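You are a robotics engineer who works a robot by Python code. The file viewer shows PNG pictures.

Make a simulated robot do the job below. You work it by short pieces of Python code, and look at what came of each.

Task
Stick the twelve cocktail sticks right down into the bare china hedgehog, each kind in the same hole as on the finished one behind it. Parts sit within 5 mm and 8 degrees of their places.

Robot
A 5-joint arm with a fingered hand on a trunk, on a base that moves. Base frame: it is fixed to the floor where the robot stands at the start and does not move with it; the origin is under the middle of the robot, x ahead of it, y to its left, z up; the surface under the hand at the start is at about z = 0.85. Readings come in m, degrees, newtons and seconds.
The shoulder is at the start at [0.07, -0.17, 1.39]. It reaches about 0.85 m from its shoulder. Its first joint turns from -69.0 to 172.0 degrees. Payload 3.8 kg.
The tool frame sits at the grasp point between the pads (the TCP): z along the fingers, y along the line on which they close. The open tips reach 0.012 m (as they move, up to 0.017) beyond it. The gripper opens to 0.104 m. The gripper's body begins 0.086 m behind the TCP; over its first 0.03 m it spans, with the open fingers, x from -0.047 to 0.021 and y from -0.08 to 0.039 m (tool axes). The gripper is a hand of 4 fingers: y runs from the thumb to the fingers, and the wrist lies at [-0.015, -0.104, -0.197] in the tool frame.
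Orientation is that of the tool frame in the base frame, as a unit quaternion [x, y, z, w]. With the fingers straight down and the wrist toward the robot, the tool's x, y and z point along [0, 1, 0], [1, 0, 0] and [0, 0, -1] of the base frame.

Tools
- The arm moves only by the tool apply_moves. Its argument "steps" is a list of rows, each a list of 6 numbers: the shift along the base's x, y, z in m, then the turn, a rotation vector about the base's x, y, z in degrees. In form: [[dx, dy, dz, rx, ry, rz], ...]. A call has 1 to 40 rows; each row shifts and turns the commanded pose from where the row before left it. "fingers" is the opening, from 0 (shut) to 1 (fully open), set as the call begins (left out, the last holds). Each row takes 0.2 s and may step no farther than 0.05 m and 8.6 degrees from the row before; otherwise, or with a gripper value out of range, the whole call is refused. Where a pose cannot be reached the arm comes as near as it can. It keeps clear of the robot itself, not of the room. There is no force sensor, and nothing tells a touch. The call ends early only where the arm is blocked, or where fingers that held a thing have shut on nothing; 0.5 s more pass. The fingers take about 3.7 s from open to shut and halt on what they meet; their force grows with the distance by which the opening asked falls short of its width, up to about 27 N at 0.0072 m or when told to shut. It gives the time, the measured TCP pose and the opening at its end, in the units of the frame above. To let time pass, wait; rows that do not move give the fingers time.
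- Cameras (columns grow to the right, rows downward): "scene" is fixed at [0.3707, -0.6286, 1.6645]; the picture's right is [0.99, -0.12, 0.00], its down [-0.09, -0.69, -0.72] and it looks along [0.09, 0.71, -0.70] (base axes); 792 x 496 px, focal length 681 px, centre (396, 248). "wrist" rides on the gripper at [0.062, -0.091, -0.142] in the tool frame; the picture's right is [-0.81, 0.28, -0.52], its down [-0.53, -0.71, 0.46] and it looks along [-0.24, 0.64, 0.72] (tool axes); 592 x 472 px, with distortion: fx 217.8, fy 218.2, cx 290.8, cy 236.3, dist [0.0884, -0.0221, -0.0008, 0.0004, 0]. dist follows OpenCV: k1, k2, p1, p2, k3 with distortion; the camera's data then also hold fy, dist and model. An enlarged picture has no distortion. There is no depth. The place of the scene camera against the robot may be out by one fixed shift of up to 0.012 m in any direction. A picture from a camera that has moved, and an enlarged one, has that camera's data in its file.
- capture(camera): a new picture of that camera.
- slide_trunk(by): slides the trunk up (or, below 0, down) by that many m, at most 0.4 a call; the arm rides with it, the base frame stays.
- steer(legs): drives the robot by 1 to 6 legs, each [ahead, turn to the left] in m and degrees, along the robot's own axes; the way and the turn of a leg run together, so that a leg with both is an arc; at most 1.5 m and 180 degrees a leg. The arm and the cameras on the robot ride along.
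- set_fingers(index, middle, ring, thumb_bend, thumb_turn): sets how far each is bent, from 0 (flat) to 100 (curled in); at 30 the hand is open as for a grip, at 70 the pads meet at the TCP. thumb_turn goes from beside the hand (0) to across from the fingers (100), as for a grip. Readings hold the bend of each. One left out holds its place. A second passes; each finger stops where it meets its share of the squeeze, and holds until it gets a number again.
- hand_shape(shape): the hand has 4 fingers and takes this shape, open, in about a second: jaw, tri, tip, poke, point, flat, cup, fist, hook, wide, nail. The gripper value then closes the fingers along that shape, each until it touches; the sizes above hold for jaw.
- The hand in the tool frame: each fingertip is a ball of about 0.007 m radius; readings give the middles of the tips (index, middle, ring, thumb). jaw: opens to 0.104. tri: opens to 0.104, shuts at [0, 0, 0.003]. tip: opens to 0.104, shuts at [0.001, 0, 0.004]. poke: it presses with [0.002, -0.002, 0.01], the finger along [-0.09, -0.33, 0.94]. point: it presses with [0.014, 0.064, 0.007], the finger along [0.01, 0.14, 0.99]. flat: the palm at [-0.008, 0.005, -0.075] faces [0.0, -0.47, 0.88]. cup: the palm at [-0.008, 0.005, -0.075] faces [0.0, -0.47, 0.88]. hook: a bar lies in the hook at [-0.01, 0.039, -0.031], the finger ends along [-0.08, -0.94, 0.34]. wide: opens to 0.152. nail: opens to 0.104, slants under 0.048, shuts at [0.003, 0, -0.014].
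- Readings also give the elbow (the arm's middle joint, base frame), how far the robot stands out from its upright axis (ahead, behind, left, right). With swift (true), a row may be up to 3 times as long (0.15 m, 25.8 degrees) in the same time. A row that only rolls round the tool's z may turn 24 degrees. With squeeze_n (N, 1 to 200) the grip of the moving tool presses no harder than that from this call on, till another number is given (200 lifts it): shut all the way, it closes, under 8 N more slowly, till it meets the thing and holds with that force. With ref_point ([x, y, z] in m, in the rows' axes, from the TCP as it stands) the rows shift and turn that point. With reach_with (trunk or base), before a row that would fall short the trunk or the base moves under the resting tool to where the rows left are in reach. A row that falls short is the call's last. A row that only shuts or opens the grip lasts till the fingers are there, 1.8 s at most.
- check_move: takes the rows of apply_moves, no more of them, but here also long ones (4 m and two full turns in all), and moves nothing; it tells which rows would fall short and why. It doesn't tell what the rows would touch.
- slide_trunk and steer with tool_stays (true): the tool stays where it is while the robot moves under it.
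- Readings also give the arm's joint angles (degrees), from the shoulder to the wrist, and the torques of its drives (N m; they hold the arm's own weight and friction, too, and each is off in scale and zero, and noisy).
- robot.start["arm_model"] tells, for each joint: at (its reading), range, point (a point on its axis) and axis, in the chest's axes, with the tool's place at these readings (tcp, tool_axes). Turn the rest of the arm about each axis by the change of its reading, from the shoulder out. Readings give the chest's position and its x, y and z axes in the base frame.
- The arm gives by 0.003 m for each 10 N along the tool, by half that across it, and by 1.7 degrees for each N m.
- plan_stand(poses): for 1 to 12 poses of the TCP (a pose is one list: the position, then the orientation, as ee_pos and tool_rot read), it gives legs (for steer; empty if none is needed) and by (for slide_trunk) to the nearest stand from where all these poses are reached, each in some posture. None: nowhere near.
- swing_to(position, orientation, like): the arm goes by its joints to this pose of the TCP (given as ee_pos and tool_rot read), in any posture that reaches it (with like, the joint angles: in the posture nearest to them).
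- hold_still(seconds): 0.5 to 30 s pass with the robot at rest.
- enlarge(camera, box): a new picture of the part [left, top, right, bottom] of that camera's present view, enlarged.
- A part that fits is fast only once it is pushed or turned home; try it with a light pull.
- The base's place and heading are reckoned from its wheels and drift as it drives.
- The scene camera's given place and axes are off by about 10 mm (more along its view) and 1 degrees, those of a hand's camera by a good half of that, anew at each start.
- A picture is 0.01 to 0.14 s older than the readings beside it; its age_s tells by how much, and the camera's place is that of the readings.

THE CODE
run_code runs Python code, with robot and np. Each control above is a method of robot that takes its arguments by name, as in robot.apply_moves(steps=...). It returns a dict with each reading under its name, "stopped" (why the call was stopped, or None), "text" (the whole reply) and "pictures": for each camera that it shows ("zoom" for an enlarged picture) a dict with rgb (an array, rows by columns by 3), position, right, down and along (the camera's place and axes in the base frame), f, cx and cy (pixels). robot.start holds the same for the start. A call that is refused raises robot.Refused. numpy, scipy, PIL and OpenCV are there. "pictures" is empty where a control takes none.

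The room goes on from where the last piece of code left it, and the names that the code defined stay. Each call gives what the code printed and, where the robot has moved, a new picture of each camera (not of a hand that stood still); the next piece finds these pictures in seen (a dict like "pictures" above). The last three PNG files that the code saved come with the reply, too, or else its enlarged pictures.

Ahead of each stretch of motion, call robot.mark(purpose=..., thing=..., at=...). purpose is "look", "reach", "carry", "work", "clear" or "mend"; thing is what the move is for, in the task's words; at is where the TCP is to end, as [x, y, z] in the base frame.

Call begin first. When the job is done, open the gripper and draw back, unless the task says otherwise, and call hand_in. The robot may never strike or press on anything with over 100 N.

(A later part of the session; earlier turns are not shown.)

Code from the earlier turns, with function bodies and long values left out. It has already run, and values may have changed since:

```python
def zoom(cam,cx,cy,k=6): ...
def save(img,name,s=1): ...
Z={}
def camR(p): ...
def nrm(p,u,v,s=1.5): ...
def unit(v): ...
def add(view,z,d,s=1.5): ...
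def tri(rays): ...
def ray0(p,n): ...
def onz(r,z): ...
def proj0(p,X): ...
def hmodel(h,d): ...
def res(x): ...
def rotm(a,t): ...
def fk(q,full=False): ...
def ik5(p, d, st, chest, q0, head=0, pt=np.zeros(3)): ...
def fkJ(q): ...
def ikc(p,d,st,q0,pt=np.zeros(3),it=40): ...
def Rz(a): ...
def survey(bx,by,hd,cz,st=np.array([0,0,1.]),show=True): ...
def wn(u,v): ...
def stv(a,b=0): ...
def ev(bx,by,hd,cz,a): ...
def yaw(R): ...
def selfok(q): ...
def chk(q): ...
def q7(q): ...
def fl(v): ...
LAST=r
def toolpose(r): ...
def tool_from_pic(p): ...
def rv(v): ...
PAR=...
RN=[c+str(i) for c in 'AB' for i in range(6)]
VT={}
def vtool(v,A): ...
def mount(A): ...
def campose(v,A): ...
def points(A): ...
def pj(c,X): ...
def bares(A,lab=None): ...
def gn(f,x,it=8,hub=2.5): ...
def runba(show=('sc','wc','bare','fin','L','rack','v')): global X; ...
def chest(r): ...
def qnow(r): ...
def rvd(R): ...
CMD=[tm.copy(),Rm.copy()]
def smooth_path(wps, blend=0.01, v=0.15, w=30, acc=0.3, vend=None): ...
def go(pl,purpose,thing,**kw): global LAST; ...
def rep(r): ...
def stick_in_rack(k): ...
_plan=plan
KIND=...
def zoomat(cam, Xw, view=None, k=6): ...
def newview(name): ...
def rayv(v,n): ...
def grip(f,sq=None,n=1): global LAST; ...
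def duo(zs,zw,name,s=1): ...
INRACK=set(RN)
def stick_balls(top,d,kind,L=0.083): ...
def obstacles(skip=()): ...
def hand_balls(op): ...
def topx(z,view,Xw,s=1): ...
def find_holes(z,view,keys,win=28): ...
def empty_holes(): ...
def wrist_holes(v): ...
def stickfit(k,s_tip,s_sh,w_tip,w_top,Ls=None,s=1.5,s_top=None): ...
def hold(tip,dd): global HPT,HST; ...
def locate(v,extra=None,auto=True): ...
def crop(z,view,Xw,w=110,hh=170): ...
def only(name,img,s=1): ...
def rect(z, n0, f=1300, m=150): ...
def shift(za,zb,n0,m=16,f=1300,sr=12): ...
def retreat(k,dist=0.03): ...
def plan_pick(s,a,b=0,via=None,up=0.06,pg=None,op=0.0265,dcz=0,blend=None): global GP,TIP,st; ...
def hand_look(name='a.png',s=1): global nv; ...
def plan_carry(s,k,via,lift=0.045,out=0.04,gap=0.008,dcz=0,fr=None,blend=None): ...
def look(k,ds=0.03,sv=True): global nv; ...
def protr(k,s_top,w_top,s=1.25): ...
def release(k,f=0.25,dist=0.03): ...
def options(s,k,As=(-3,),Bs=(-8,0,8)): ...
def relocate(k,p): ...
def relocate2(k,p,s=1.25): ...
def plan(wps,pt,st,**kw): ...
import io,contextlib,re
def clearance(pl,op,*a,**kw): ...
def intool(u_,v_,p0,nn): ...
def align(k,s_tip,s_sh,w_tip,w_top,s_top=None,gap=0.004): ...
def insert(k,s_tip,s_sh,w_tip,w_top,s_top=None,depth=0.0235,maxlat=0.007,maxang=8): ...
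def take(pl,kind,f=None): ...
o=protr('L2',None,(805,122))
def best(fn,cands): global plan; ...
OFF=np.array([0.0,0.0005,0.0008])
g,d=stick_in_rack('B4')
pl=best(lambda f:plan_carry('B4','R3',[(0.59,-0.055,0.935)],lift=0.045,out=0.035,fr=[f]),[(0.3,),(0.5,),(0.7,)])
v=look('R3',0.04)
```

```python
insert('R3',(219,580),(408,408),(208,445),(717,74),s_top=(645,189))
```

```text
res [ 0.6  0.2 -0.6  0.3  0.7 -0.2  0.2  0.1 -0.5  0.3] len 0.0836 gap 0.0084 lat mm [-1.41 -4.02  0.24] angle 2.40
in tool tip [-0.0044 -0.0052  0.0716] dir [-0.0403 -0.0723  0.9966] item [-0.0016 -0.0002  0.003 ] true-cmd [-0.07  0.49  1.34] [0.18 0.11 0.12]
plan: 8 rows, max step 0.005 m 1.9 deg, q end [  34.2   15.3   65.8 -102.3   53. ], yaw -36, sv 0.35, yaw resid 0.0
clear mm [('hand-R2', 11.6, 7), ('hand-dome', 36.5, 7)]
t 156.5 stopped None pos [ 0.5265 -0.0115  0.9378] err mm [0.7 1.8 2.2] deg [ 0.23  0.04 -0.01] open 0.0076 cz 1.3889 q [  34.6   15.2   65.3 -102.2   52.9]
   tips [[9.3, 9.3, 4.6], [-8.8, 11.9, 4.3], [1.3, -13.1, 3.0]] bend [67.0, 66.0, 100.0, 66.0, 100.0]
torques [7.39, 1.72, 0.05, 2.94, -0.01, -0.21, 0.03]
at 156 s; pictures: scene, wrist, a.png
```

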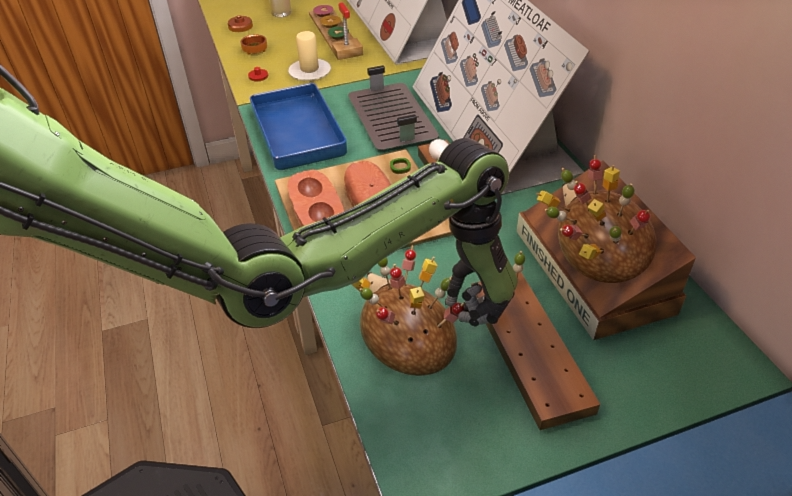

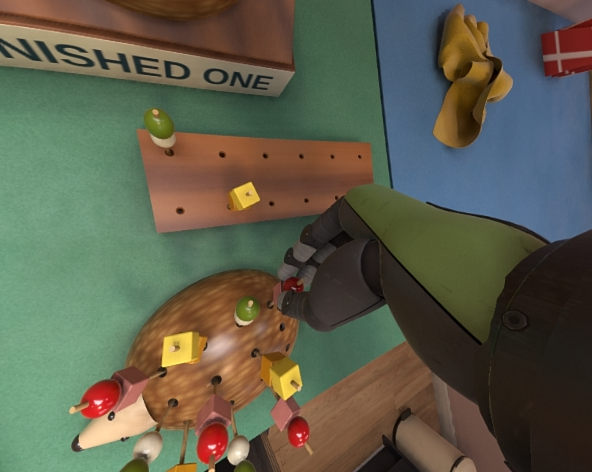

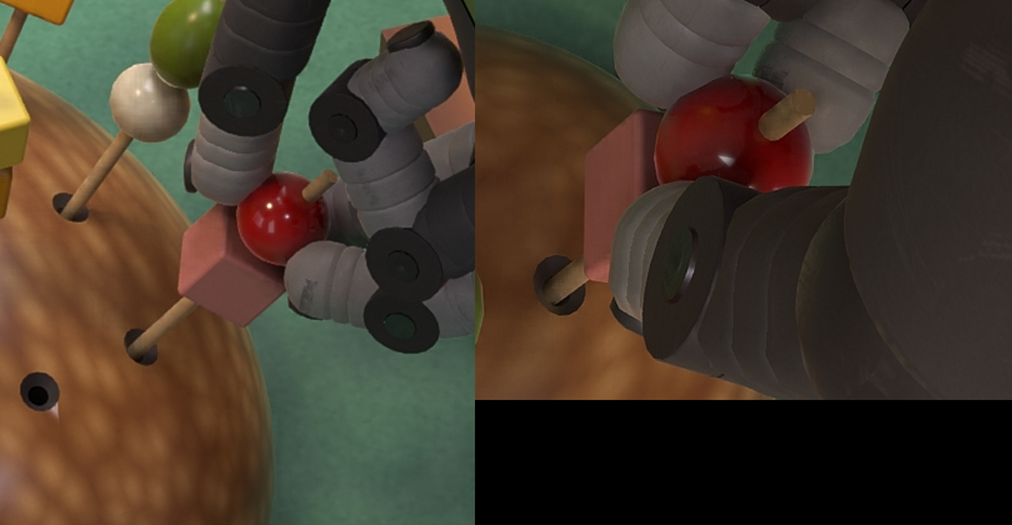

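```python
relocate2('R3',(559,285));o=protr('R3',(330,176),(804,102));assert o<0.063
release('R3',0.26,0.03)
_hb=hand_balls
def hand_balls(op):
    P_,R_=_hb(op);e=(op-0.024)/2
    return np.r_[P_,[[x,0.0355+0.25*e,-0.044] for x in (0.0086,-0.0087)]],np.r_[R_,0.0105,0.0105]
g,d=stick_in_rack('B0');g=g-OFF
ex=np.array([-np.sin(np.radians(17)),np.cos(np.radians(17)),0]);ey=np.array([ex[1],-ex[0],0])
keep=plan;plan=lambda wps,pt,st,**kw:_plan(wps,pt,st,check=False,**kw)
for a in (-12,-15):
  for side,upz in ((0.04,0.034),(0.03,0.028),(0.02,0.026)):
    print(a,side,upz)
    pl=plan_pick('B0',a,-2,pg=[0,0.0005,0.0033],via=[(g-0.07*ex-0.04*ey+[0,0,0.042],0.8),(g-side*ex-0.001*ey+[0,0,upz],1)],blend=[0.03,(0.015,0.01)],op=0.025)
    clearance(pl,0.025)
plan=keep
save(Z['s']['rgb'][::4,::4],'a.png')
```

```text
locate ['M3', 'R3'] [-0.4  0.1 -0.   0.1  0.1  0. ] rms 0.18
out 0.0617 lat [-0.   1.1  0.2] miss 0.07
t 157.8 stopped None pos [ 0.5241 -0.0116  0.9361] err mm [-1.7  1.7  0.5] deg [ 0.23  0.04 -0.01] open 0.0263 cz 1.3888 q [  34.2   15.1   65.6 -102.1   53.2]
   tips [[8.3, 21.5, 5.6], [-9.3, 21.2, 4.1], [0.6, -22.0, 2.8]] bend [59.0, 59.0, 96.0, 59.0, 100.0]
plan: 4 rows, max step 0.011 m 0.2 deg, q end [  38.2   16.5   63.  -103.6   51.9], yaw -37, sv 0.39, yaw resid -0.0
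clear mm [('hand-R2', 11.7, 0), ('hand-dome', 37.5, 0)]
t 159.1 stopped None pos [ 0.5432 -0.0173  0.9594] err mm [-1.2  0.8  0.5] deg [ 0.13 -0.03 -0.05] open 0.026 cz 1.3888 q [  38.1   16.3   62.9 -103.4   52.1]
   tips [[8.3, 21.5, 5.6], [-9.3, 21.2, 4.1], [-0.6, -21.2, 3.6]] bend [59.0, 59.0, 95.0, 60.0, 100.0]
-12 0.04 0.034
plan: 16 rows, max step 0.020 m 7.2 deg, q end [ 31.7  10.8  60.6 -47.   12.3], yaw 16, sv 0.39, yaw resid -0.0
clear mm [('hand-finL2', -2.2, 11), ('hand-finL1', 8.0, 13), ('hand-R3', 10.9, 0), ('hand-finL3', 14.4, 9), ('hand-A1', 17.9, 8)]
clear mm [('hand-finL2', -2.2, 11), ('hand-B0', 2.8, 14), ('hand-finL1', 8.0, 13), ('hand-R3', 10.9, 0), ('hand-finL3', 14.4, 9)]
-12 0.03 0.028
plan: 15 rows, max step 0.021 m 7.2 deg, q end [ 31.7  10.8  60.6 -47.   12.3], yaw 16, sv 0.39, yaw resid -0.0
clear mm [('hand-finL2', -0.7, 10), ('hand-finL1', 7.7, 12), ('hand-R3', 10.9, 0), ('hand-A1', 14.4, 8), ('hand-finL3', 18.7, 9)]
clear mm [('hand-finL2', -0.7, 10), ('hand-B0', 2.8, 13), ('hand-finL1', 7.7, 12), ('hand-R3', 10.9, 0), ('hand-A1', 14.4, 8)]
-12 0.02 0.026
plan: 14 rows, max step 0.023 m 7.4 deg, q end [ 31.7  10.8  60.6 -47.   12.3], yaw 16, sv 0.39, yaw resid -0.0
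clear mm [('hand-finL2', 1.8, 10), ('hand-finL1', 6.8, 10), ('hand-R3', 10.9, 0), ('hand-A1', 12.5, 8), ('hand-dome', 66.6, 0)]
clear mm [('hand-finL2', 1.8, 10), ('hand-B0', 3.0, 13), ('hand-finL1', 6.8, 10), ('hand-R3', 10.9, 0), ('hand-A1', 12.5, 8)]
-15 0.04 0.034
plan: 16 rows, max step 0.020 m 7.4 deg, q end [ 29.7  10.9  62.3 -43.8  12.2], yaw 17, sv 0.39, yaw resid -0.0
clear mm [('hand-finL2', -1.3, 11), ('hand-finL1', 10.1, 14), ('hand-R3', 10.9, 0), ('hand-finL3', 16.4, 9), ('hand-A1', 17.4, 9)]
clear mm [('hand-finL2', -1.3, 11), ('hand-B0', 2.8, 15), ('hand-finL1', 10.1, 14), ('hand-R3', 10.9, 0), ('hand-finL3', 16.4, 9)]
-15 0.03 0.028
plan: 15 rows, max step 0.022 m 7.4 deg, q end [ 29.7  10.9  62.3 -43.8  12.2], yaw 17, sv 0.39, yaw resid -0.0
clear mm [('hand-finL2', -0.3, 10), ('hand-finL1', 9.7, 12), ('hand-R3', 10.9, 0), ('hand-A1', 13.6, 9), ('hand-dome', 66.6, 0)]
clear mm [('hand-finL2', -0.3, 10), ('hand-B0', 2.9, 14), ('hand-finL1', 9.7, 12), ('hand-R3', 10.9, 0), ('hand-A1', 13.6, 9)]
-15 0.02 0.026
plan: 14 rows, max step 0.023 m 7.6 deg, q end [ 29.7  10.9  62.3 -43.8  12.2], yaw 17, sv 0.39, yaw resid -0.0
clear mm [('hand-finL2', 2.9, 10), ('hand-finL1', 7.3, 10), ('hand-R3', 10.9, 0), ('hand-A1', 12.0, 8), ('hand-dome', 66.6, 0)]
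clear mm [('hand-finL2', 2.9, 10), ('hand-B0', 3.1, 13), ('hand-finL1', 7.3, 10), ('hand-R3', 10.9, 0), ('hand-A1', 12.0, 8)]
at 159 s; pictures: scene, wrist, a.png
```

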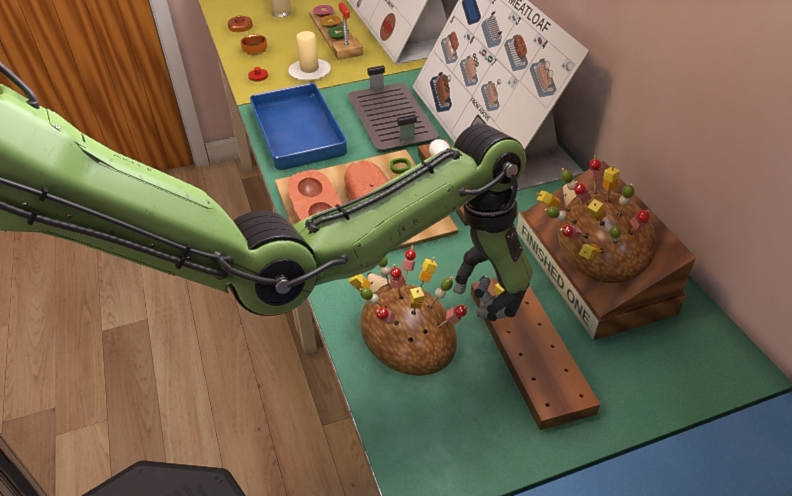

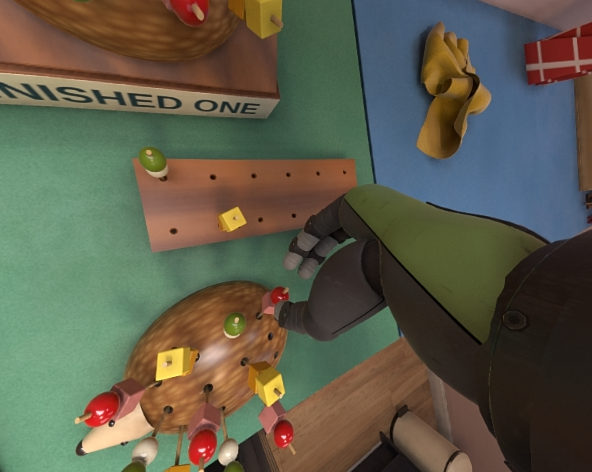

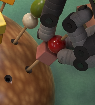

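```python
st=stv(-13,-1);GP=np.array([0,0.0005,0.0033]);TIP=GP+0.0685*st
def back(deg): return rotm(ex,-np.radians(deg))@d
print(d,back(12))
for tl in (10,15):
  for upz in (0.028,):
    wps=[(g-0.055*ey-0.03*ex+[0,0,0.045],back(tl*0.4)),(g-0.0015*ey+[0,0,upz],back(tl),0.1),(g,d,0.045)]
    pl=_plan(wps,GP,st,check=False,blend=[0.03,(0.012,0.008)],v=0.13,w=26)
    clearance(pl,0.025)
```

```text
[-0.0317 -0.0499 -0.9982] [ 0.1677  0.011  -0.9858]
plan: 20 rows, max step 0.017 m 7.8 deg, q end [ 31.1  10.8  61.1 -46.   10.9], yaw 18, sv 0.38, yaw resid -0.0
clear mm [('hand-B0', 3.5, 19), ('hand-finL1', 7.7, 14), ('hand-R3', 11.0, 0), ('hand-A1', 15.8, 6), ('hand-finL2', 16.8, 14)]
plan: 22 rows, max step 0.016 m 8.2 deg, q end [ 31.1  10.8  61.1 -46.   10.9], yaw 18, sv 0.38, yaw resid -0.0
clear mm [('hand-B0', 3.5, 20), ('hand-finL1', 9.7, 15), ('hand-R3', 11.0, 0), ('hand-A1', 16.3, 5), ('hand-finL2', 18.2, 14)]
at 159 s; pictures: none, as the robot has not moved
```

```python
wps=[(g-0.055*ey-0.03*ex+[0,0,0.045],back(5)),(g-0.0015*ey+[0,0,0.028],back(12),0.1),(g,d,0.045)]
pl=plan(wps,GP,st,blend=[0.03,(0.012,0.008)],v=0.13,w=26);clearance(pl,0.025,skip=['B0'])
take(pl,'g',0.235)
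INRACK.discard('B0')
tip0=CMD[0]+CMD[1]@TIP;h,u=X['M3']-OFF,X['dM3']
wps=[(tip0+[0,0,0.012],back(3),0.04),(tip0+[0,0,0.034],back(10),0.06),(np.array([0.565,0.06,0.915]),back(5)),(np.array([0.552,-0.01,0.975]),unit(back(0)*0.6-u*0.4)),(np.array([0.515,-0.052,0.965]),unit(back(0)*0.2-u*0.8)),(h+0.035*u,-u),(h+0.008*u,-u,0.05)]
pl=_plan(wps,TIP,st,check=False,blend=[0.005,(0.008,0.015),0.04,0.04,0.03,(0.02,0.019)],v=0.13,w=25)
clearance(pl,0.01,(GP-0.0147*st,st,'g'),last=2)
print(np.array([np.r_[p+R@TIP,yaw(R)] for p,R in pl['poses']]).round(3))
```

```text
plan: 21 rows, max step 0.017 m 7.9 deg, q end [ 31.1  10.8  61.1 -46.   10.9], yaw 18, sv 0.38, yaw resid -0.0
clear mm [('hand-finL1', 8.5, 14), ('hand-R3', 11.0, 0), ('hand-A1', 16.0, 6), ('hand-finL2', 17.4, 14), ('hand-dome', 66.4, 0)]
t 163.7 stopped None pos [0.6371 0.0807 0.929 ] err mm [-1.1  1.2  2. ] deg [ 0.28 -0.21  0.06] open 0.0256 cz 1.3888 q [ 31.   10.7  61.  -45.6  11. ]
   tips [[7.3, 18.6, 4.8], [-9.4, 20.5, 4.4], [1.6, -20.6, 2.2]] bend [61.0, 60.0, 95.0, 60.0, 100.0]
t 165.2 stopped None pos [0.6372 0.0802 0.9294] err mm [-1.   0.7  2.4] deg [ 0.29 -0.2  -0.03] open 0.0097 cz 1.3888 q [ 31.   10.7  61.1 -45.5  11. ]
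   tips [[8.5, 11.4, 3.9], [-9.6, 10.2, 3.9], [0.2, -14.1, 3.1]] bend [67.0, 67.0, 98.0, 65.0, 100.0]
plan: 21 rows, max step 0.023 m 8.5 deg, q end [  4.3  22.8 111.2 -87.9  68.3], yaw -28, sv 0.28, yaw resid -0.0
clear mm [('hand-finL1', 11.8, 0), ('stick-dome', 24.8, 18), ('hand-dome', 101.5, 0)]
[[  0.637   0.076   0.855  17.805]
 [  0.637   0.076   0.859  17.974]
 [  0.637   0.076   0.863  18.222]
 [  0.637   0.076   0.869  18.549]
 [  0.637   0.076   0.875  19.019]
 [  0.637   0.076   0.88   19.549]
 [  0.635   0.076   0.888  20.16 ]
 [  0.616   0.072   0.897  20.216]
 [  0.595   0.066   0.905  19.911]
 [  0.576   0.057   0.915  18.09 ]
 [  0.564   0.044   0.928  14.162]
 [  0.559   0.028   0.942   8.705]
 [  0.556   0.012   0.955   2.535]
 [  0.55   -0.004   0.966  -4.402]
 [  0.542  -0.02    0.971 -12.063]
 [  0.53   -0.035   0.969 -20.   ]
 [  0.516  -0.044   0.963 -27.756]
 [  0.501  -0.043   0.951 -32.478]
 [  0.488  -0.034   0.936 -32.784]
 [  0.482  -0.028   0.923 -31.234]
 [  0.479  -0.024   0.913 -29.292]
 [  0.479  -0.022   0.908 -28.116]]
at 165 s; pictures: scene, wrist, a.png
```

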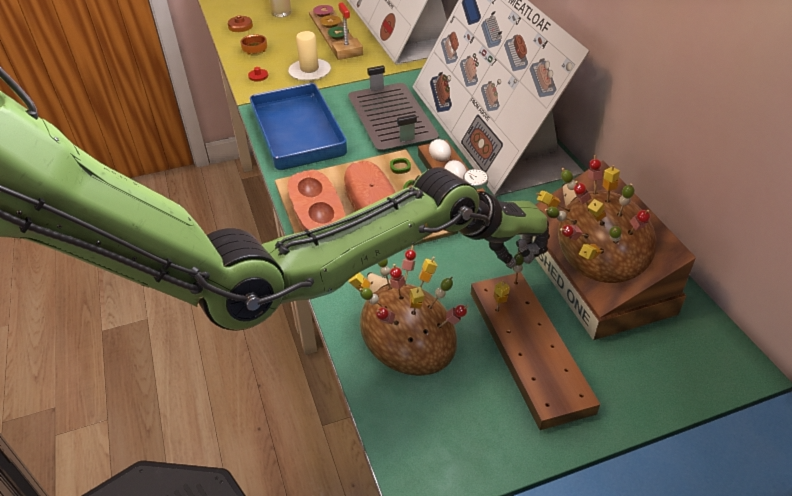

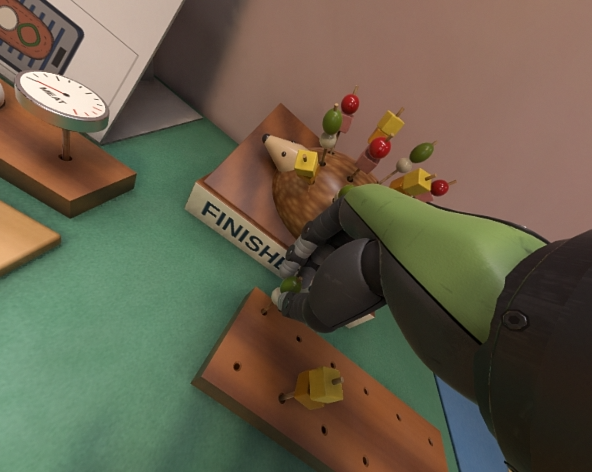

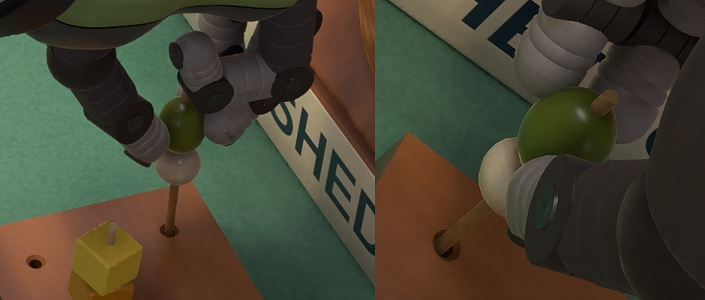

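```python
pl=plan(wps[:3]+[(np.array([0.557,0.016,0.952]),unit(back(1.5)*0.75-u*0.25))],TIP,st,blend=[0.005,(0.008,0.015),0.04],v=0.13,w=25)
clearance(pl,0.01,(GP-0.0147*st,st,'g'));assert pl['clear']>5
go(pl,'carry',KIND['g'])
X['dtmp']=-CMD[1]@st;X['tmp']=CMD[0]+CMD[1]@TIP-0.008*X['dtmp']
v=look('tmp',0.045)
Z['c']=zoomat('wrist',X['hA2']+[0.01,0.02,0],v,4);save(Z['c']['rgb'],'c.png',1.5)
print({k:topx(Z['c'],v,X['h'+k],1.5).round().tolist() for k in RN})
```

```text
plan: 13 rows, max step 0.022 m 5.4 deg, q end [ 15.5  18.6 103.5 -74.5  30.3], yaw 4, sv 0.45, yaw resid -0.0
clear mm [('hand-finL1', 11.8, 0), ('stick-dome', 67.2, 9), ('hand-dome', 101.0, 7)]
t 168.2 stopped None pos [0.5583 0.0121 1.0245] err mm [-0.6  0.3  1. ] deg [ 0.06  0.22 -0.02] open 0.0078 cz 1.3888 q [ 15.5  18.5 103.4 -74.4  30.4]
   tips [[8.7, 10.2, 4.3], [-9.6, 10.2, 3.9], [0.2, -14.1, 3.1]] bend [67.0, 68.0, 100.0, 67.0, 100.0]
{'A0': [134.0, 305.0], 'A1': [323.0, 376.0], 'A2': [499.0, 442.0], 'A3': [663.0, 503.0], 'A4': [817.0, 561.0], 'A5': [960.0, 615.0], 'B0': [218.0, 126.0], 'B1': [383.0, 195.0], 'B2': [538.0, 260.0], 'B3': [684.0, 320.0], 'B4': [821.0, 377.0], 'B5': [950.0, 431.0]}
at 168 s; pictures: scene, wrist, s.png, w.png, c.png
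```

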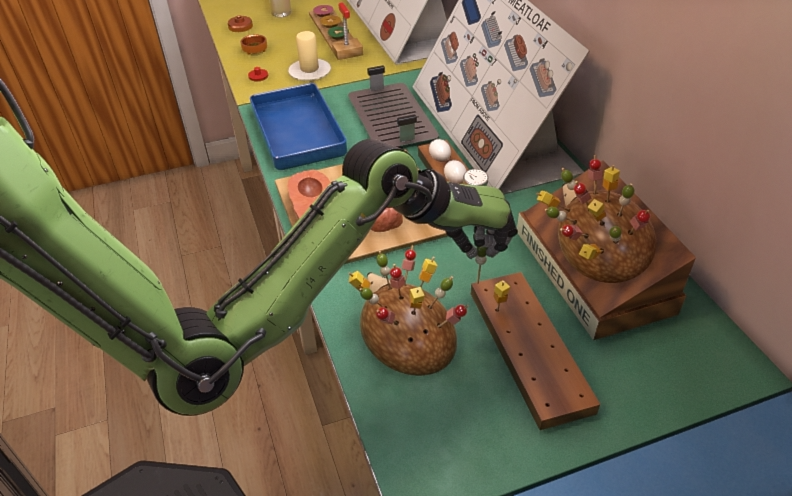

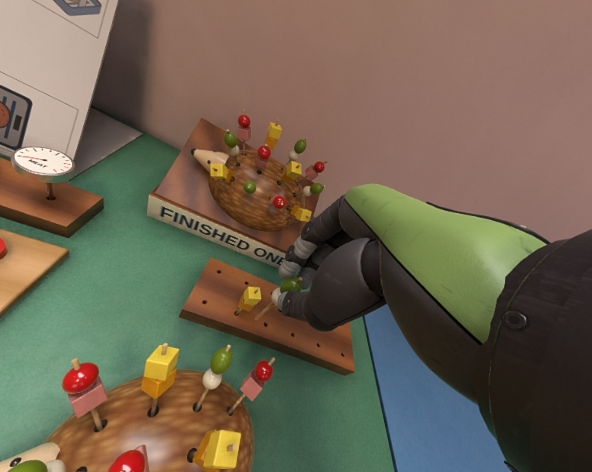

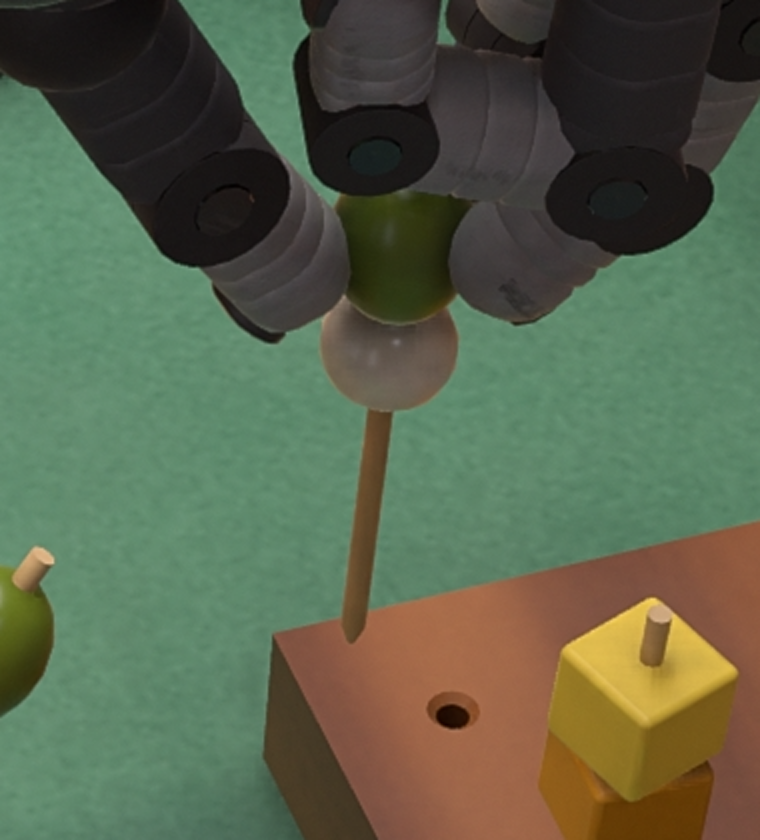

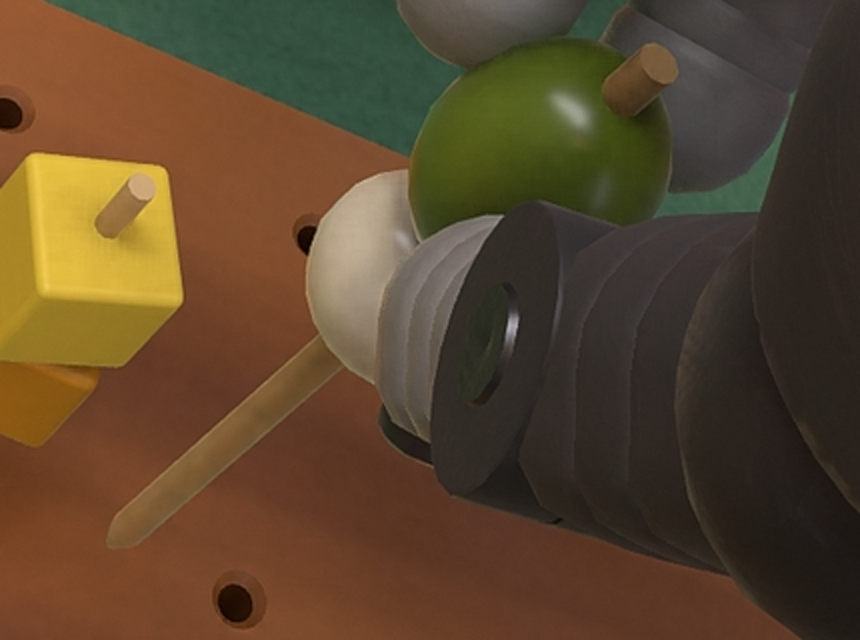

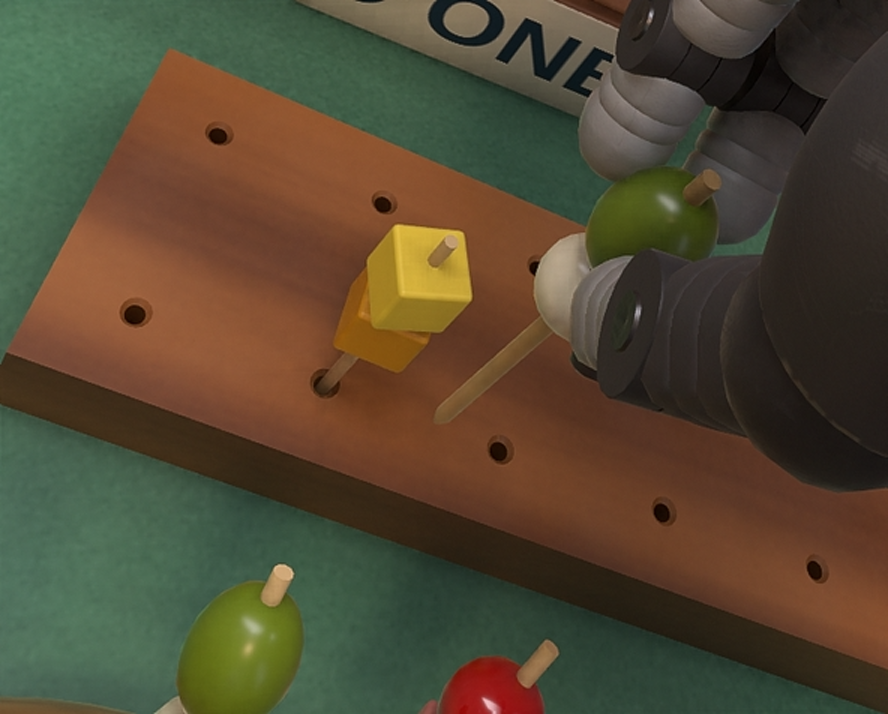

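```python
def locate_with(z,pts,s=1.5):
    v=Z['v'];VT.pop(v,None);kw=Z['w'];Z['w']=z
    try: locate(v,{k:(p[0]*1.5/s,p[1]*1.5/s) for k,p in pts.items()},auto=False)
    finally: Z['w']=kw
locate_with(Z['c'],dict(hA0=(135.5,312.5),hB0=(219,133.5),hB1=(384,202),hA1=(325,383),hA2=(500.5,449.5),hA3=(664,511),hA4=(817.5,568.5)))
tip,dd=stickfit('tmp',(352,642),(380,415),(111,542),(658,64),0.0835,2)
t,R=vtool(v,PAR);TIP=R.T@(tip-t);st=R.T@dd;GP=TIP-0.0688*st;WREF=Z['w']
OFF=np.array([0.0003,0.0008,0.0016]);h=X['M3']-OFF;d0=CMD[1]@st
pl=plan([(np.array([0.527,-0.048,0.978]),unit(d0*0.35-u*0.65)),(h+0.035*u,-u),(h+0.007*u,-u,0.05)],TIP,st,blend=[0.035,(0.02,0.02)],v=0.12,w=24)
clearance(pl,0.01,(GP-0.0147*st,st,'g'),last=2);assert pl['clear']>5
go(pl,'carry',KIND['g']);v=look('M3',0.04);locate(v)
```

```text
locate ['hA0', 'hB0', 'hB1', 'hA1', 'hA2', 'hA3', 'hA4'] [ 0.8  1.1  0.9  0.1 -1.2  1. ] rms 0.56
res [-0.2 -0.4 -0.4 -0.2  0.  -0.2  0.2  0.3] len 0.0836 gap 0.0067 lat mm [ 0.91 -0.78 -0.08] angle 1.73
in tool tip [-0.0022 -0.0141  0.0722] dir [-0.0278 -0.1953  0.9803] item [-0.0002 -0.0006  0.0047] true-cmd [-0.32 -0.13  0.7 ] [0.12 0.09 0.02]
plan: 11 rows, max step 0.020 m 9.4 deg, q end [  6.6  22.3 109.6 -92.4  71.2], yaw -33, sv 0.27, yaw resid -0.0
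plan: 12 rows, max step 0.017 m 8.0 deg, q end [  6.6  22.3 109.6 -92.4  71.2], yaw -33, sv 0.27, yaw resid -0.0
clear mm [('stick-R3', 17.9, 3), ('stick-dome', 22.8, 9)]
t 171.0 stopped None pos [ 0.4873 -0.0479  0.974 ] err mm [-1.7 -0.7 -0.3] deg [ 0.17 -0.03 -0.07] open 0.0078 cz 1.3888 q [  6.3  22.2 109.6 -92.   71.4]
   tips [[8.7, 10.2, 4.3], [-9.6, 10.2, 3.9], [0.2, -14.1, 3.1]] bend [67.0, 68.0, 100.0, 67.0, 100.0]
locate ['L3', 'M3'] [ 1.   0.4  0.1  0.2 -0.4 -0.2] rms 0.46
at 171 s; pictures: scene, wrist, s.png, w.png
```

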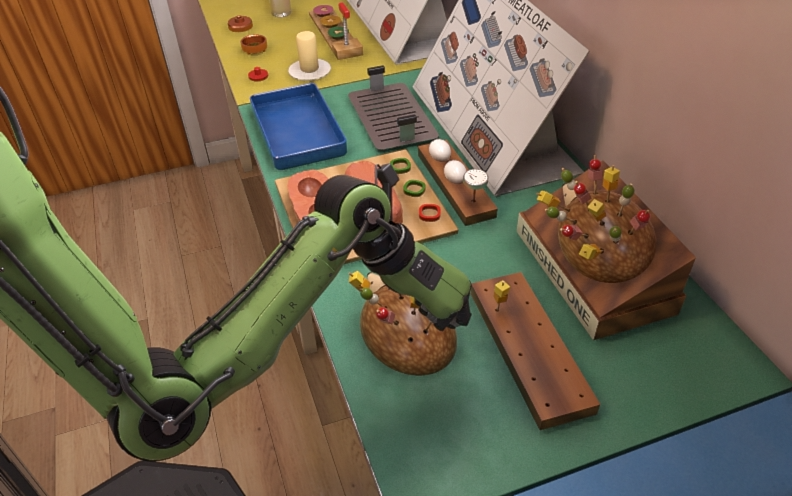

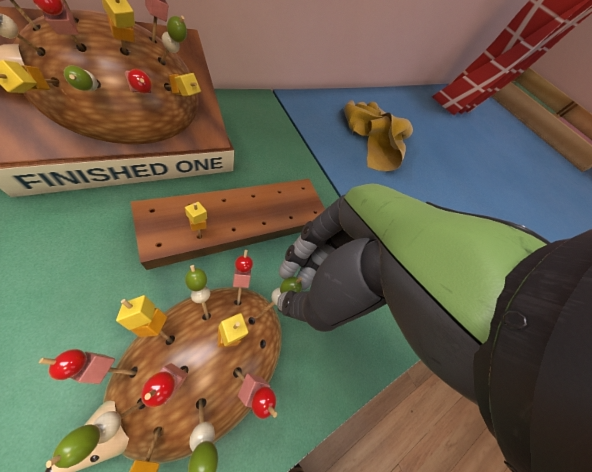

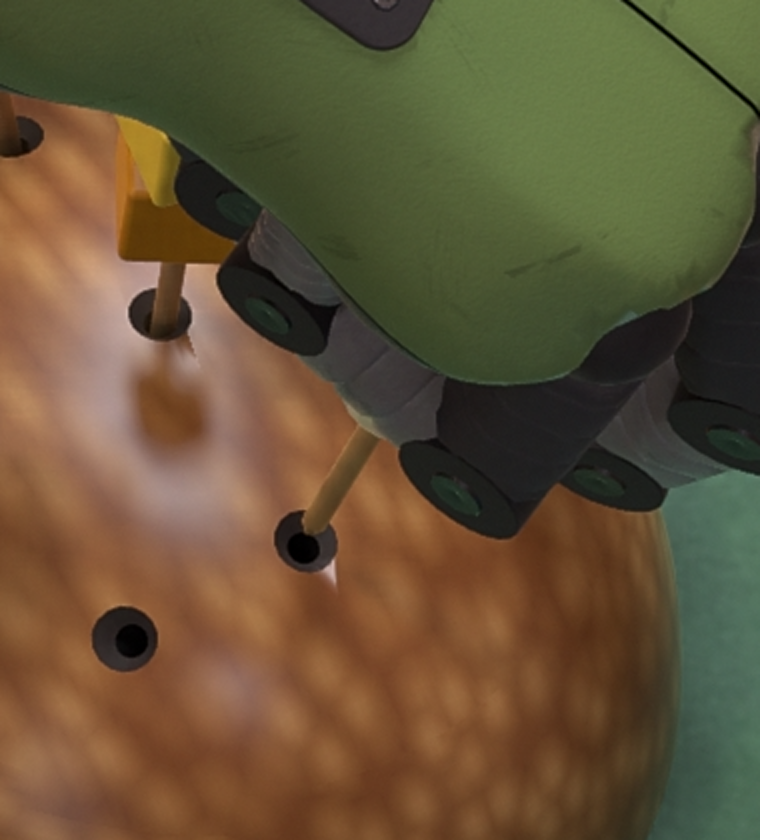

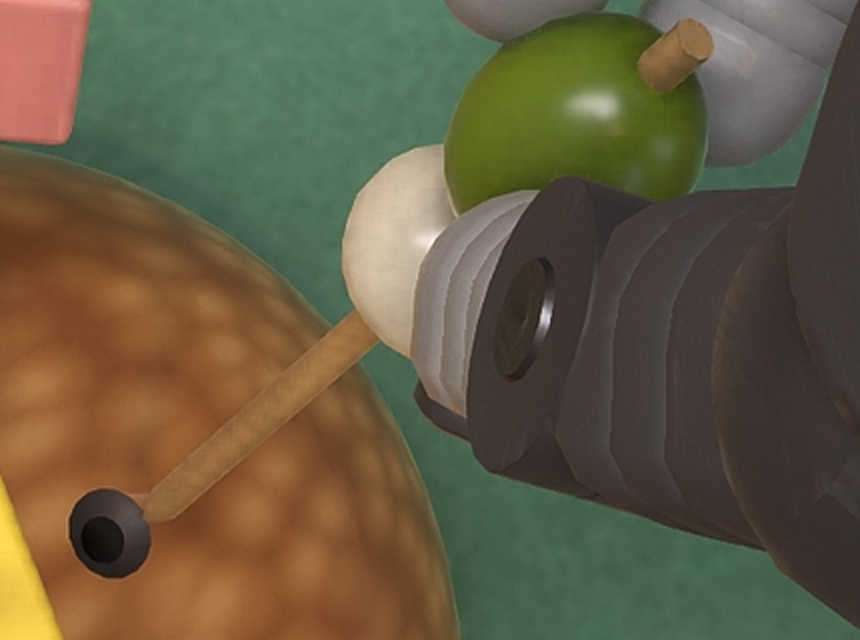

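```python
insert('M3',(310,531),(365,438),(147,516),(694,40))
```

```text
res [ 0.3 -0.8 -0.8 -0.7  0.1 -0.2  0.3  0.4] len 0.0836 gap 0.0057 lat mm [-0.86 -0.7  -0.12] angle 0.28
in tool tip [-0.0021 -0.0141  0.0722] dir [-0.0284 -0.1932  0.9808] item [-0.0002 -0.0008  0.0046] true-cmd [-0.88  0.21  0.04] [ 0.31 -0.08 -0.04]
plan: 7 rows, max step 0.004 m 1.0 deg, q end [  3.5  20.7 107.2 -83.   67.2], yaw -27, sv 0.26, yaw resid 0.0
clear mm [('hand-R3', 12.6, 6), ('hand-M2', 12.7, 6), ('hand-dome', 36.9, 6)]
t 173.0 stopped None pos [ 0.484  -0.0352  0.9483] err mm [-1.7  0.8  0.8] deg [ 0.12  0.04 -0.01] open 0.0081 cz 1.3888 q [  3.6  20.6 107.1 -82.8  67.2]
   tips [[8.7, 10.2, 4.3], [-9.6, 10.2, 3.9], [0.2, -14.1, 3.1]] bend [67.0, 68.0, 100.0, 66.0, 100.0]
torques [4.89, 3.66, -0.13, 3.84, 0.01, 0.57, -0.02]
at 173 s; pictures: scene, wrist, a.png
```

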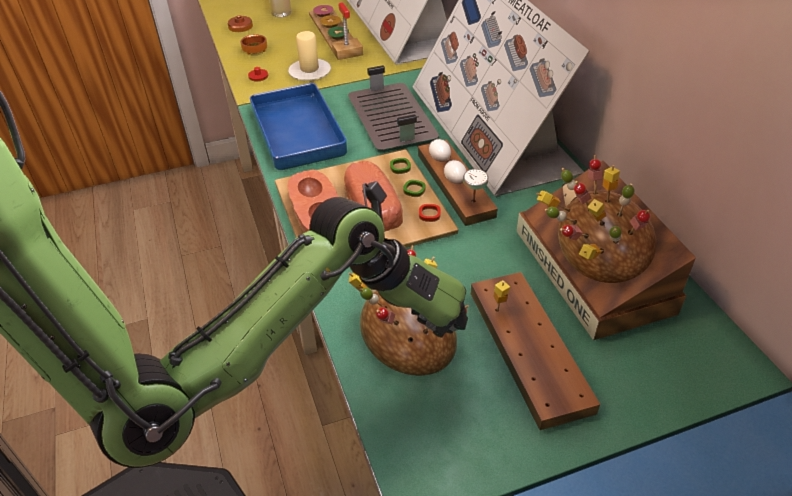

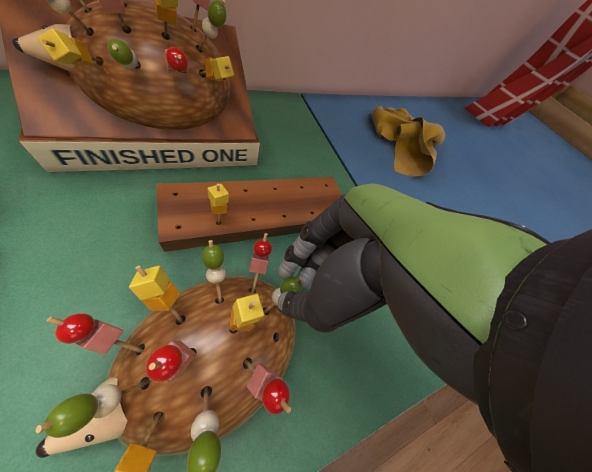

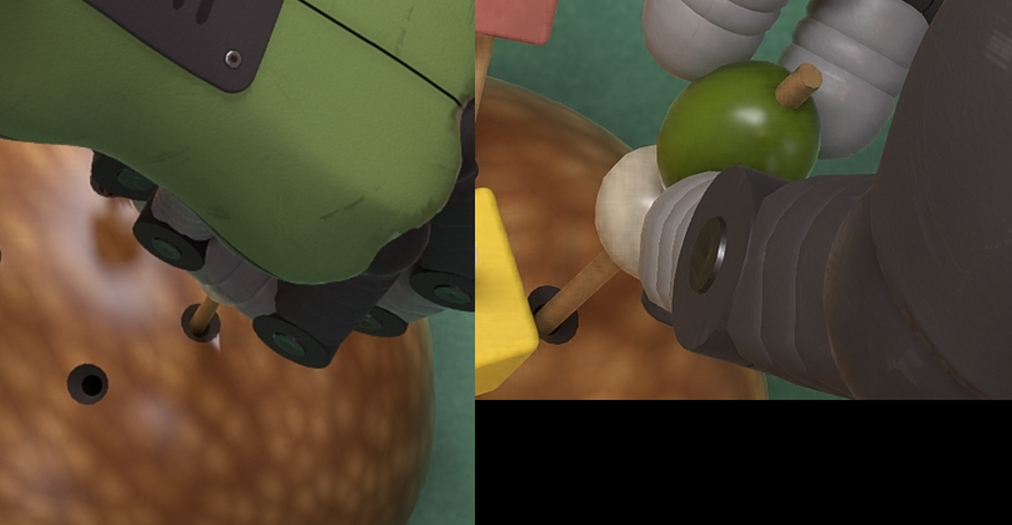

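```python
relocate2('M3',(553,315));o=protr('M3',None,(810,77));assert o<0.0635
release('M3',0.26,0.032)
OFF=np.array([0.0,0.0005,0.0008])
pl=plan_pick('A1',-3,5,pg=[0,0,0.0035],up=0.055)
take(pl,'y')
pl=best(lambda f1,f2:plan_carry('A1','L3',[(0.575,-0.06,0.935),(0.485,-0.095,0.945)],lift=0.045,out=0.03,fr=[f1,f2]),[(a,b) for a in (0.2,0.35,0.5,0.65) for b in (0.7,0.85,1.0)])
print(np.array([np.r_[q,yaw(R)] for q,(p,R) in zip(pl['qs'],pl['poses'])]).round()[::2])
```

```text
locate ['L3', 'M3'] [ 0.3  0.7  0.3  0.2 -0.  -0.1] rms 0.36
out 0.0608 lat [0.6 0.4 0.1] miss 1.43
t 174.5 stopped None pos [ 0.4844 -0.0351  0.948 ] err mm [-1.3  0.9  0.5] deg [ 0.12  0.04 -0.01] open 0.0268 cz 1.3888 q [  3.6  20.6 107.1 -82.8  67.3]
   tips [[8.7, 19.5, 4.1], [-9.0, 19.4, 4.3], [0.3, -21.5, 3.6]] bend [60.0, 60.0, 95.0, 60.0, 100.0]
plan: 4 rows, max step 0.011 m 2.5 deg, q end [  7.4  22.5 109.1 -93.4  71.4], yaw -34, sv 0.28, yaw resid 0.0
clear mm [('hand-R3', 13.3, 0), ('hand-M2', 13.3, 0), ('hand-dome', 38.0, 0)]
t 175.8 stopped None pos [ 0.49   -0.0504  0.976 ] err mm [-1.7 -0.9 -0. ] deg [-0.05 -0.1   0.19] open 0.0266 cz 1.3888 q [  7.3  22.4 108.9 -93.1  71.3]
   tips [[8.7, 19.5, 4.1], [-9.0, 19.4, 4.3], [-0.5, -20.7, 3.1]] bend [60.0, 60.0, 95.0, 60.0, 100.0]
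plan: 13 rows, max step 0.021 m 7.8 deg, q end [ 25.8  14.2  73.3 -64.2  16.7], yaw 11, sv 0.17, yaw resid 0.0
clear mm [('hand-M3', 12.8, 0), ('hand-dome', 65.6, 12)]
t 178.8 stopped None pos [0.5956 0.0236 0.9275] err mm [-1.9 -0.9  0.1] deg [ 0.02  0.14 -0.17] open 0.0266 cz 1.3888 q [ 25.9  14.1  73.3 -64.5  16.8]
   tips [[8.7, 19.5, 4.1], [-9.0, 19.4, 4.3], [-0.5, -20.7, 3.1]] bend [60.0, 60.0, 95.0, 60.0, 100.0]
t 180.5 stopped None pos [0.5958 0.0232 0.9272] err mm [-1.7 -1.3 -0.2] deg [ 0.02  0.14 -0.17] open 0.0072 cz 1.3888 q [ 25.9  14.2  73.2 -64.5  16.8]
   tips [[9.9, 11.9, 4.0], [-6.9, 5.3, 3.1], [-1.2, -13.5, 3.5]] bend [65.0, 71.0, 98.0, 66.0, 100.0]
Traceback (most recent call last):
  File "code69", line 5, in <module>
    take(pl,'y')
    ~~~~^^^^^^^^
  File "code49", line 8, in take
    assert 0.019<(ft[0,1]+ft[1,1])/2-ft[3,1]<0.031 and abs(ft[0,1]-ft[1,1])<0.006
           ^^^^^^^^^^^^^^^^^^^^^^^^^^^^^^^^^^^^^^^^^^^^^^^^^^^^^^^^^^^^^^^^^^^^^^
AssertionError
at 180 s; pictures: scene, wrist, a.png
```

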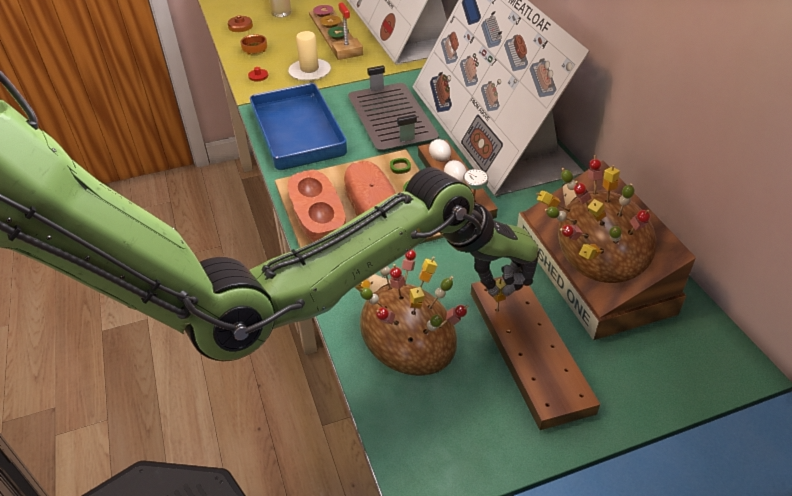

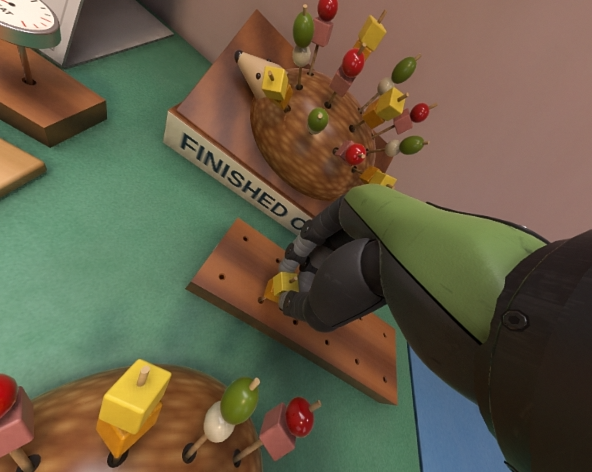

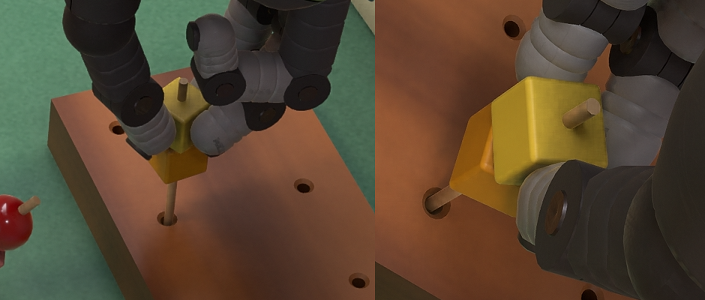

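```python
def intool2(u_,v_,p0,nn):
    ct,cr=mount(PAR);n=nrm(Z['w'],u_/0.75-500+76,v_/0.75+38,1);dd=cr@np.r_[n,1];return ct+dd*((p0-ct)@nn)/(dd@nn)
cc=intool2(592,107,GP-0.0147*st,st)+0.0147*st
cs=np.array([intool2(a,b,GP-0.0075*st,st)+0.0075*st for a,b in ((526,77),(604,84),(530,163))])
e1=unit(cs[0]-cs[1]);e2=np.cross(st,e1)
print(cc,np.degrees(np.arctan2(e1[1],e1[0])))
for nm,p in zip(('index','middle','ring','thumb'),np.array(LAST['fingertips'])): print(nm,(np.array([e1,e2,st])@(p-cc)*1e3).round(1))
save(Z['w']['rgb'],'a.png')
```

```text
[ 0.0068 -0.002   0.0028] -27.978866374440102
index [-3.9 13.7  0.7]
middle [-15.5  -0.   -1.3]
ring [-19.9 -20.2 -63.7]
thumb [ -1.8 -14.    0.6]
at 180 s; pictures: a.png
```

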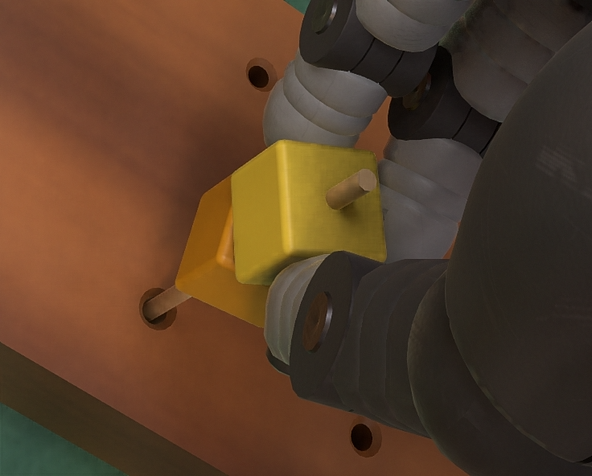

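```python
w_before=Z['w']
GP=np.array([0.0063,-0.0013,0.004])
t,R=vtool(Z['v'],PAR);hb=R.T@(X['hA1']-[0,0,0.010]-t-OFF);st=unit(hb-GP);TIP=GP+0.0688*st;print(st,TIP)
tip0=CMD[0]+CMD[1]@TIP;d0=CMD[1]@st
pl=plan([(tip0+0.014*unit(-d0+[0,0,0.6]),d0)],TIP,st,v=0.04)
go(pl,'carry',KIND['y']);hand_look('a.png',0.75)
print(shift(w_before,Z['w'],nrm(w_before,362,183,1),sr=20),shift(w_before,Z['w'],nrm(w_before,232,178,1),sr=20))
```

```text
[ 0.0018 -0.0067  1.    ] [ 0.0064 -0.0018  0.0728]
plan: 3 rows, max step 0.006 m 0.2 deg, q end [ 26.1  14.4  75.8 -67.   17. ], yaw 11, sv 0.45, yaw resid -0.0
t 181.6 stopped None pos [0.5971 0.0254 0.9407] err mm [-0.2  0.5 -0.6] deg [-0.14  0.14  0.22] open 0.0054 cz 1.3888 q [ 26.2  14.2  75.4 -67.   16.8]
   tips [[9.1, 13.9, 4.0], [-9.3, 5.1, 3.1], [0.3, -12.7, 3.2]] bend [64.0, 71.0, 100.0, 67.0, 100.0]
[-1.52 -3.26] [0.38 0.76]
at 182 s; pictures: scene, wrist, a.png
```

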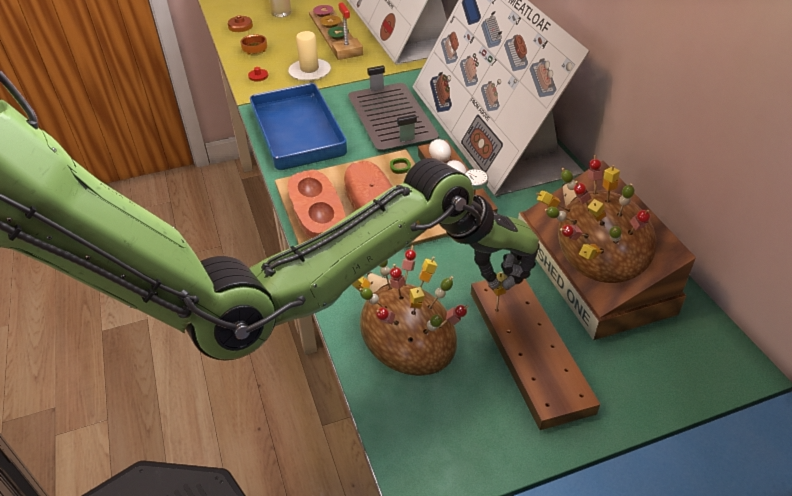

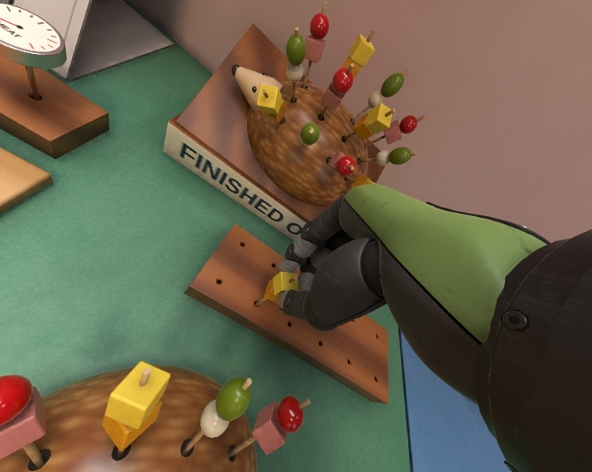

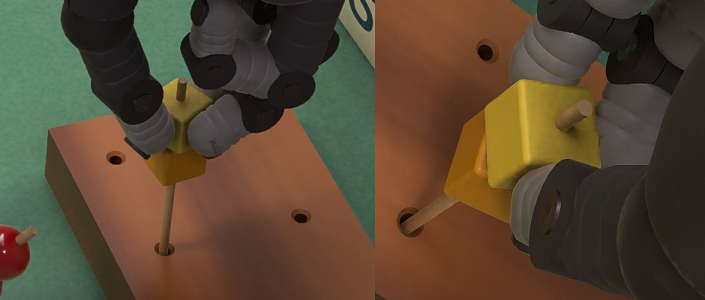

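```python
INRACK.discard('A1')
tip0=CMD[0]+CMD[1]@TIP;d0=CMD[1]@st;u=X['dL3']
pl=plan([(tip0+[0,0,0.032],d0,0.06),(np.array([0.585,-0.035,0.925]),unit(d0*0.8-u*0.2))],TIP,st,blend=[(0.018,0.025)],v=0.11,w=24)
clearance(pl,0.01,(GP-0.0147*st,st,'y'));assert pl['clear']>5
go(pl,'carry',KIND['y'])
X['dtmp']=-CMD[1]@st;X['tmp']=CMD[0]+CMD[1]@TIP-0.008*X['dtmp']
v=look('tmp',0.045)
Z['c']=zoomat('wrist',X['hA2']+[0.02,0.01,0],v,4);save(Z['c']['rgb'],'c.png',1.5)
print({k:topx(Z['c'],v,X['h'+k],1.5).round().tolist() for k in RN})
```

```text
plan: 7 rows, max step 0.022 m 6.2 deg, q end [ 18.3  23.5  94.7 -79.8  42. ], yaw -11, sv 0.40, yaw resid -0.0
clear mm [('stick-dome', 72.0, 0)]
t 183.5 stopped None pos [ 0.58   -0.0462  0.997 ] err mm [-0.5 -0.2 -0.1] deg [ 0.08 -0.24  0.16] open 0.0058 cz 1.3888 q [ 18.2  23.4  94.5 -79.2  42. ]
   tips [[9.2, 11.7, 4.5], [-9.4, 5.4, 1.8], [0.3, -12.7, 3.2]] bend [65.0, 71.0, 100.0, 67.0, 100.0]
{'A0': [-47.0, 404.0], 'A1': [222.0, 436.0], 'A2': [457.0, 464.0], 'A3': [662.0, 488.0], 'A4': [844.0, 509.0], 'A5': [1006.0, 528.0], 'B0': [39.0, 161.0], 'B1': [275.0, 205.0], 'B2': [483.0, 243.0], 'B3': [669.0, 277.0], 'B4': [834.0, 308.0], 'B5': [983.0, 335.0]}
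at 183 s; pictures: scene, wrist, s.png, w.png, c.png
```

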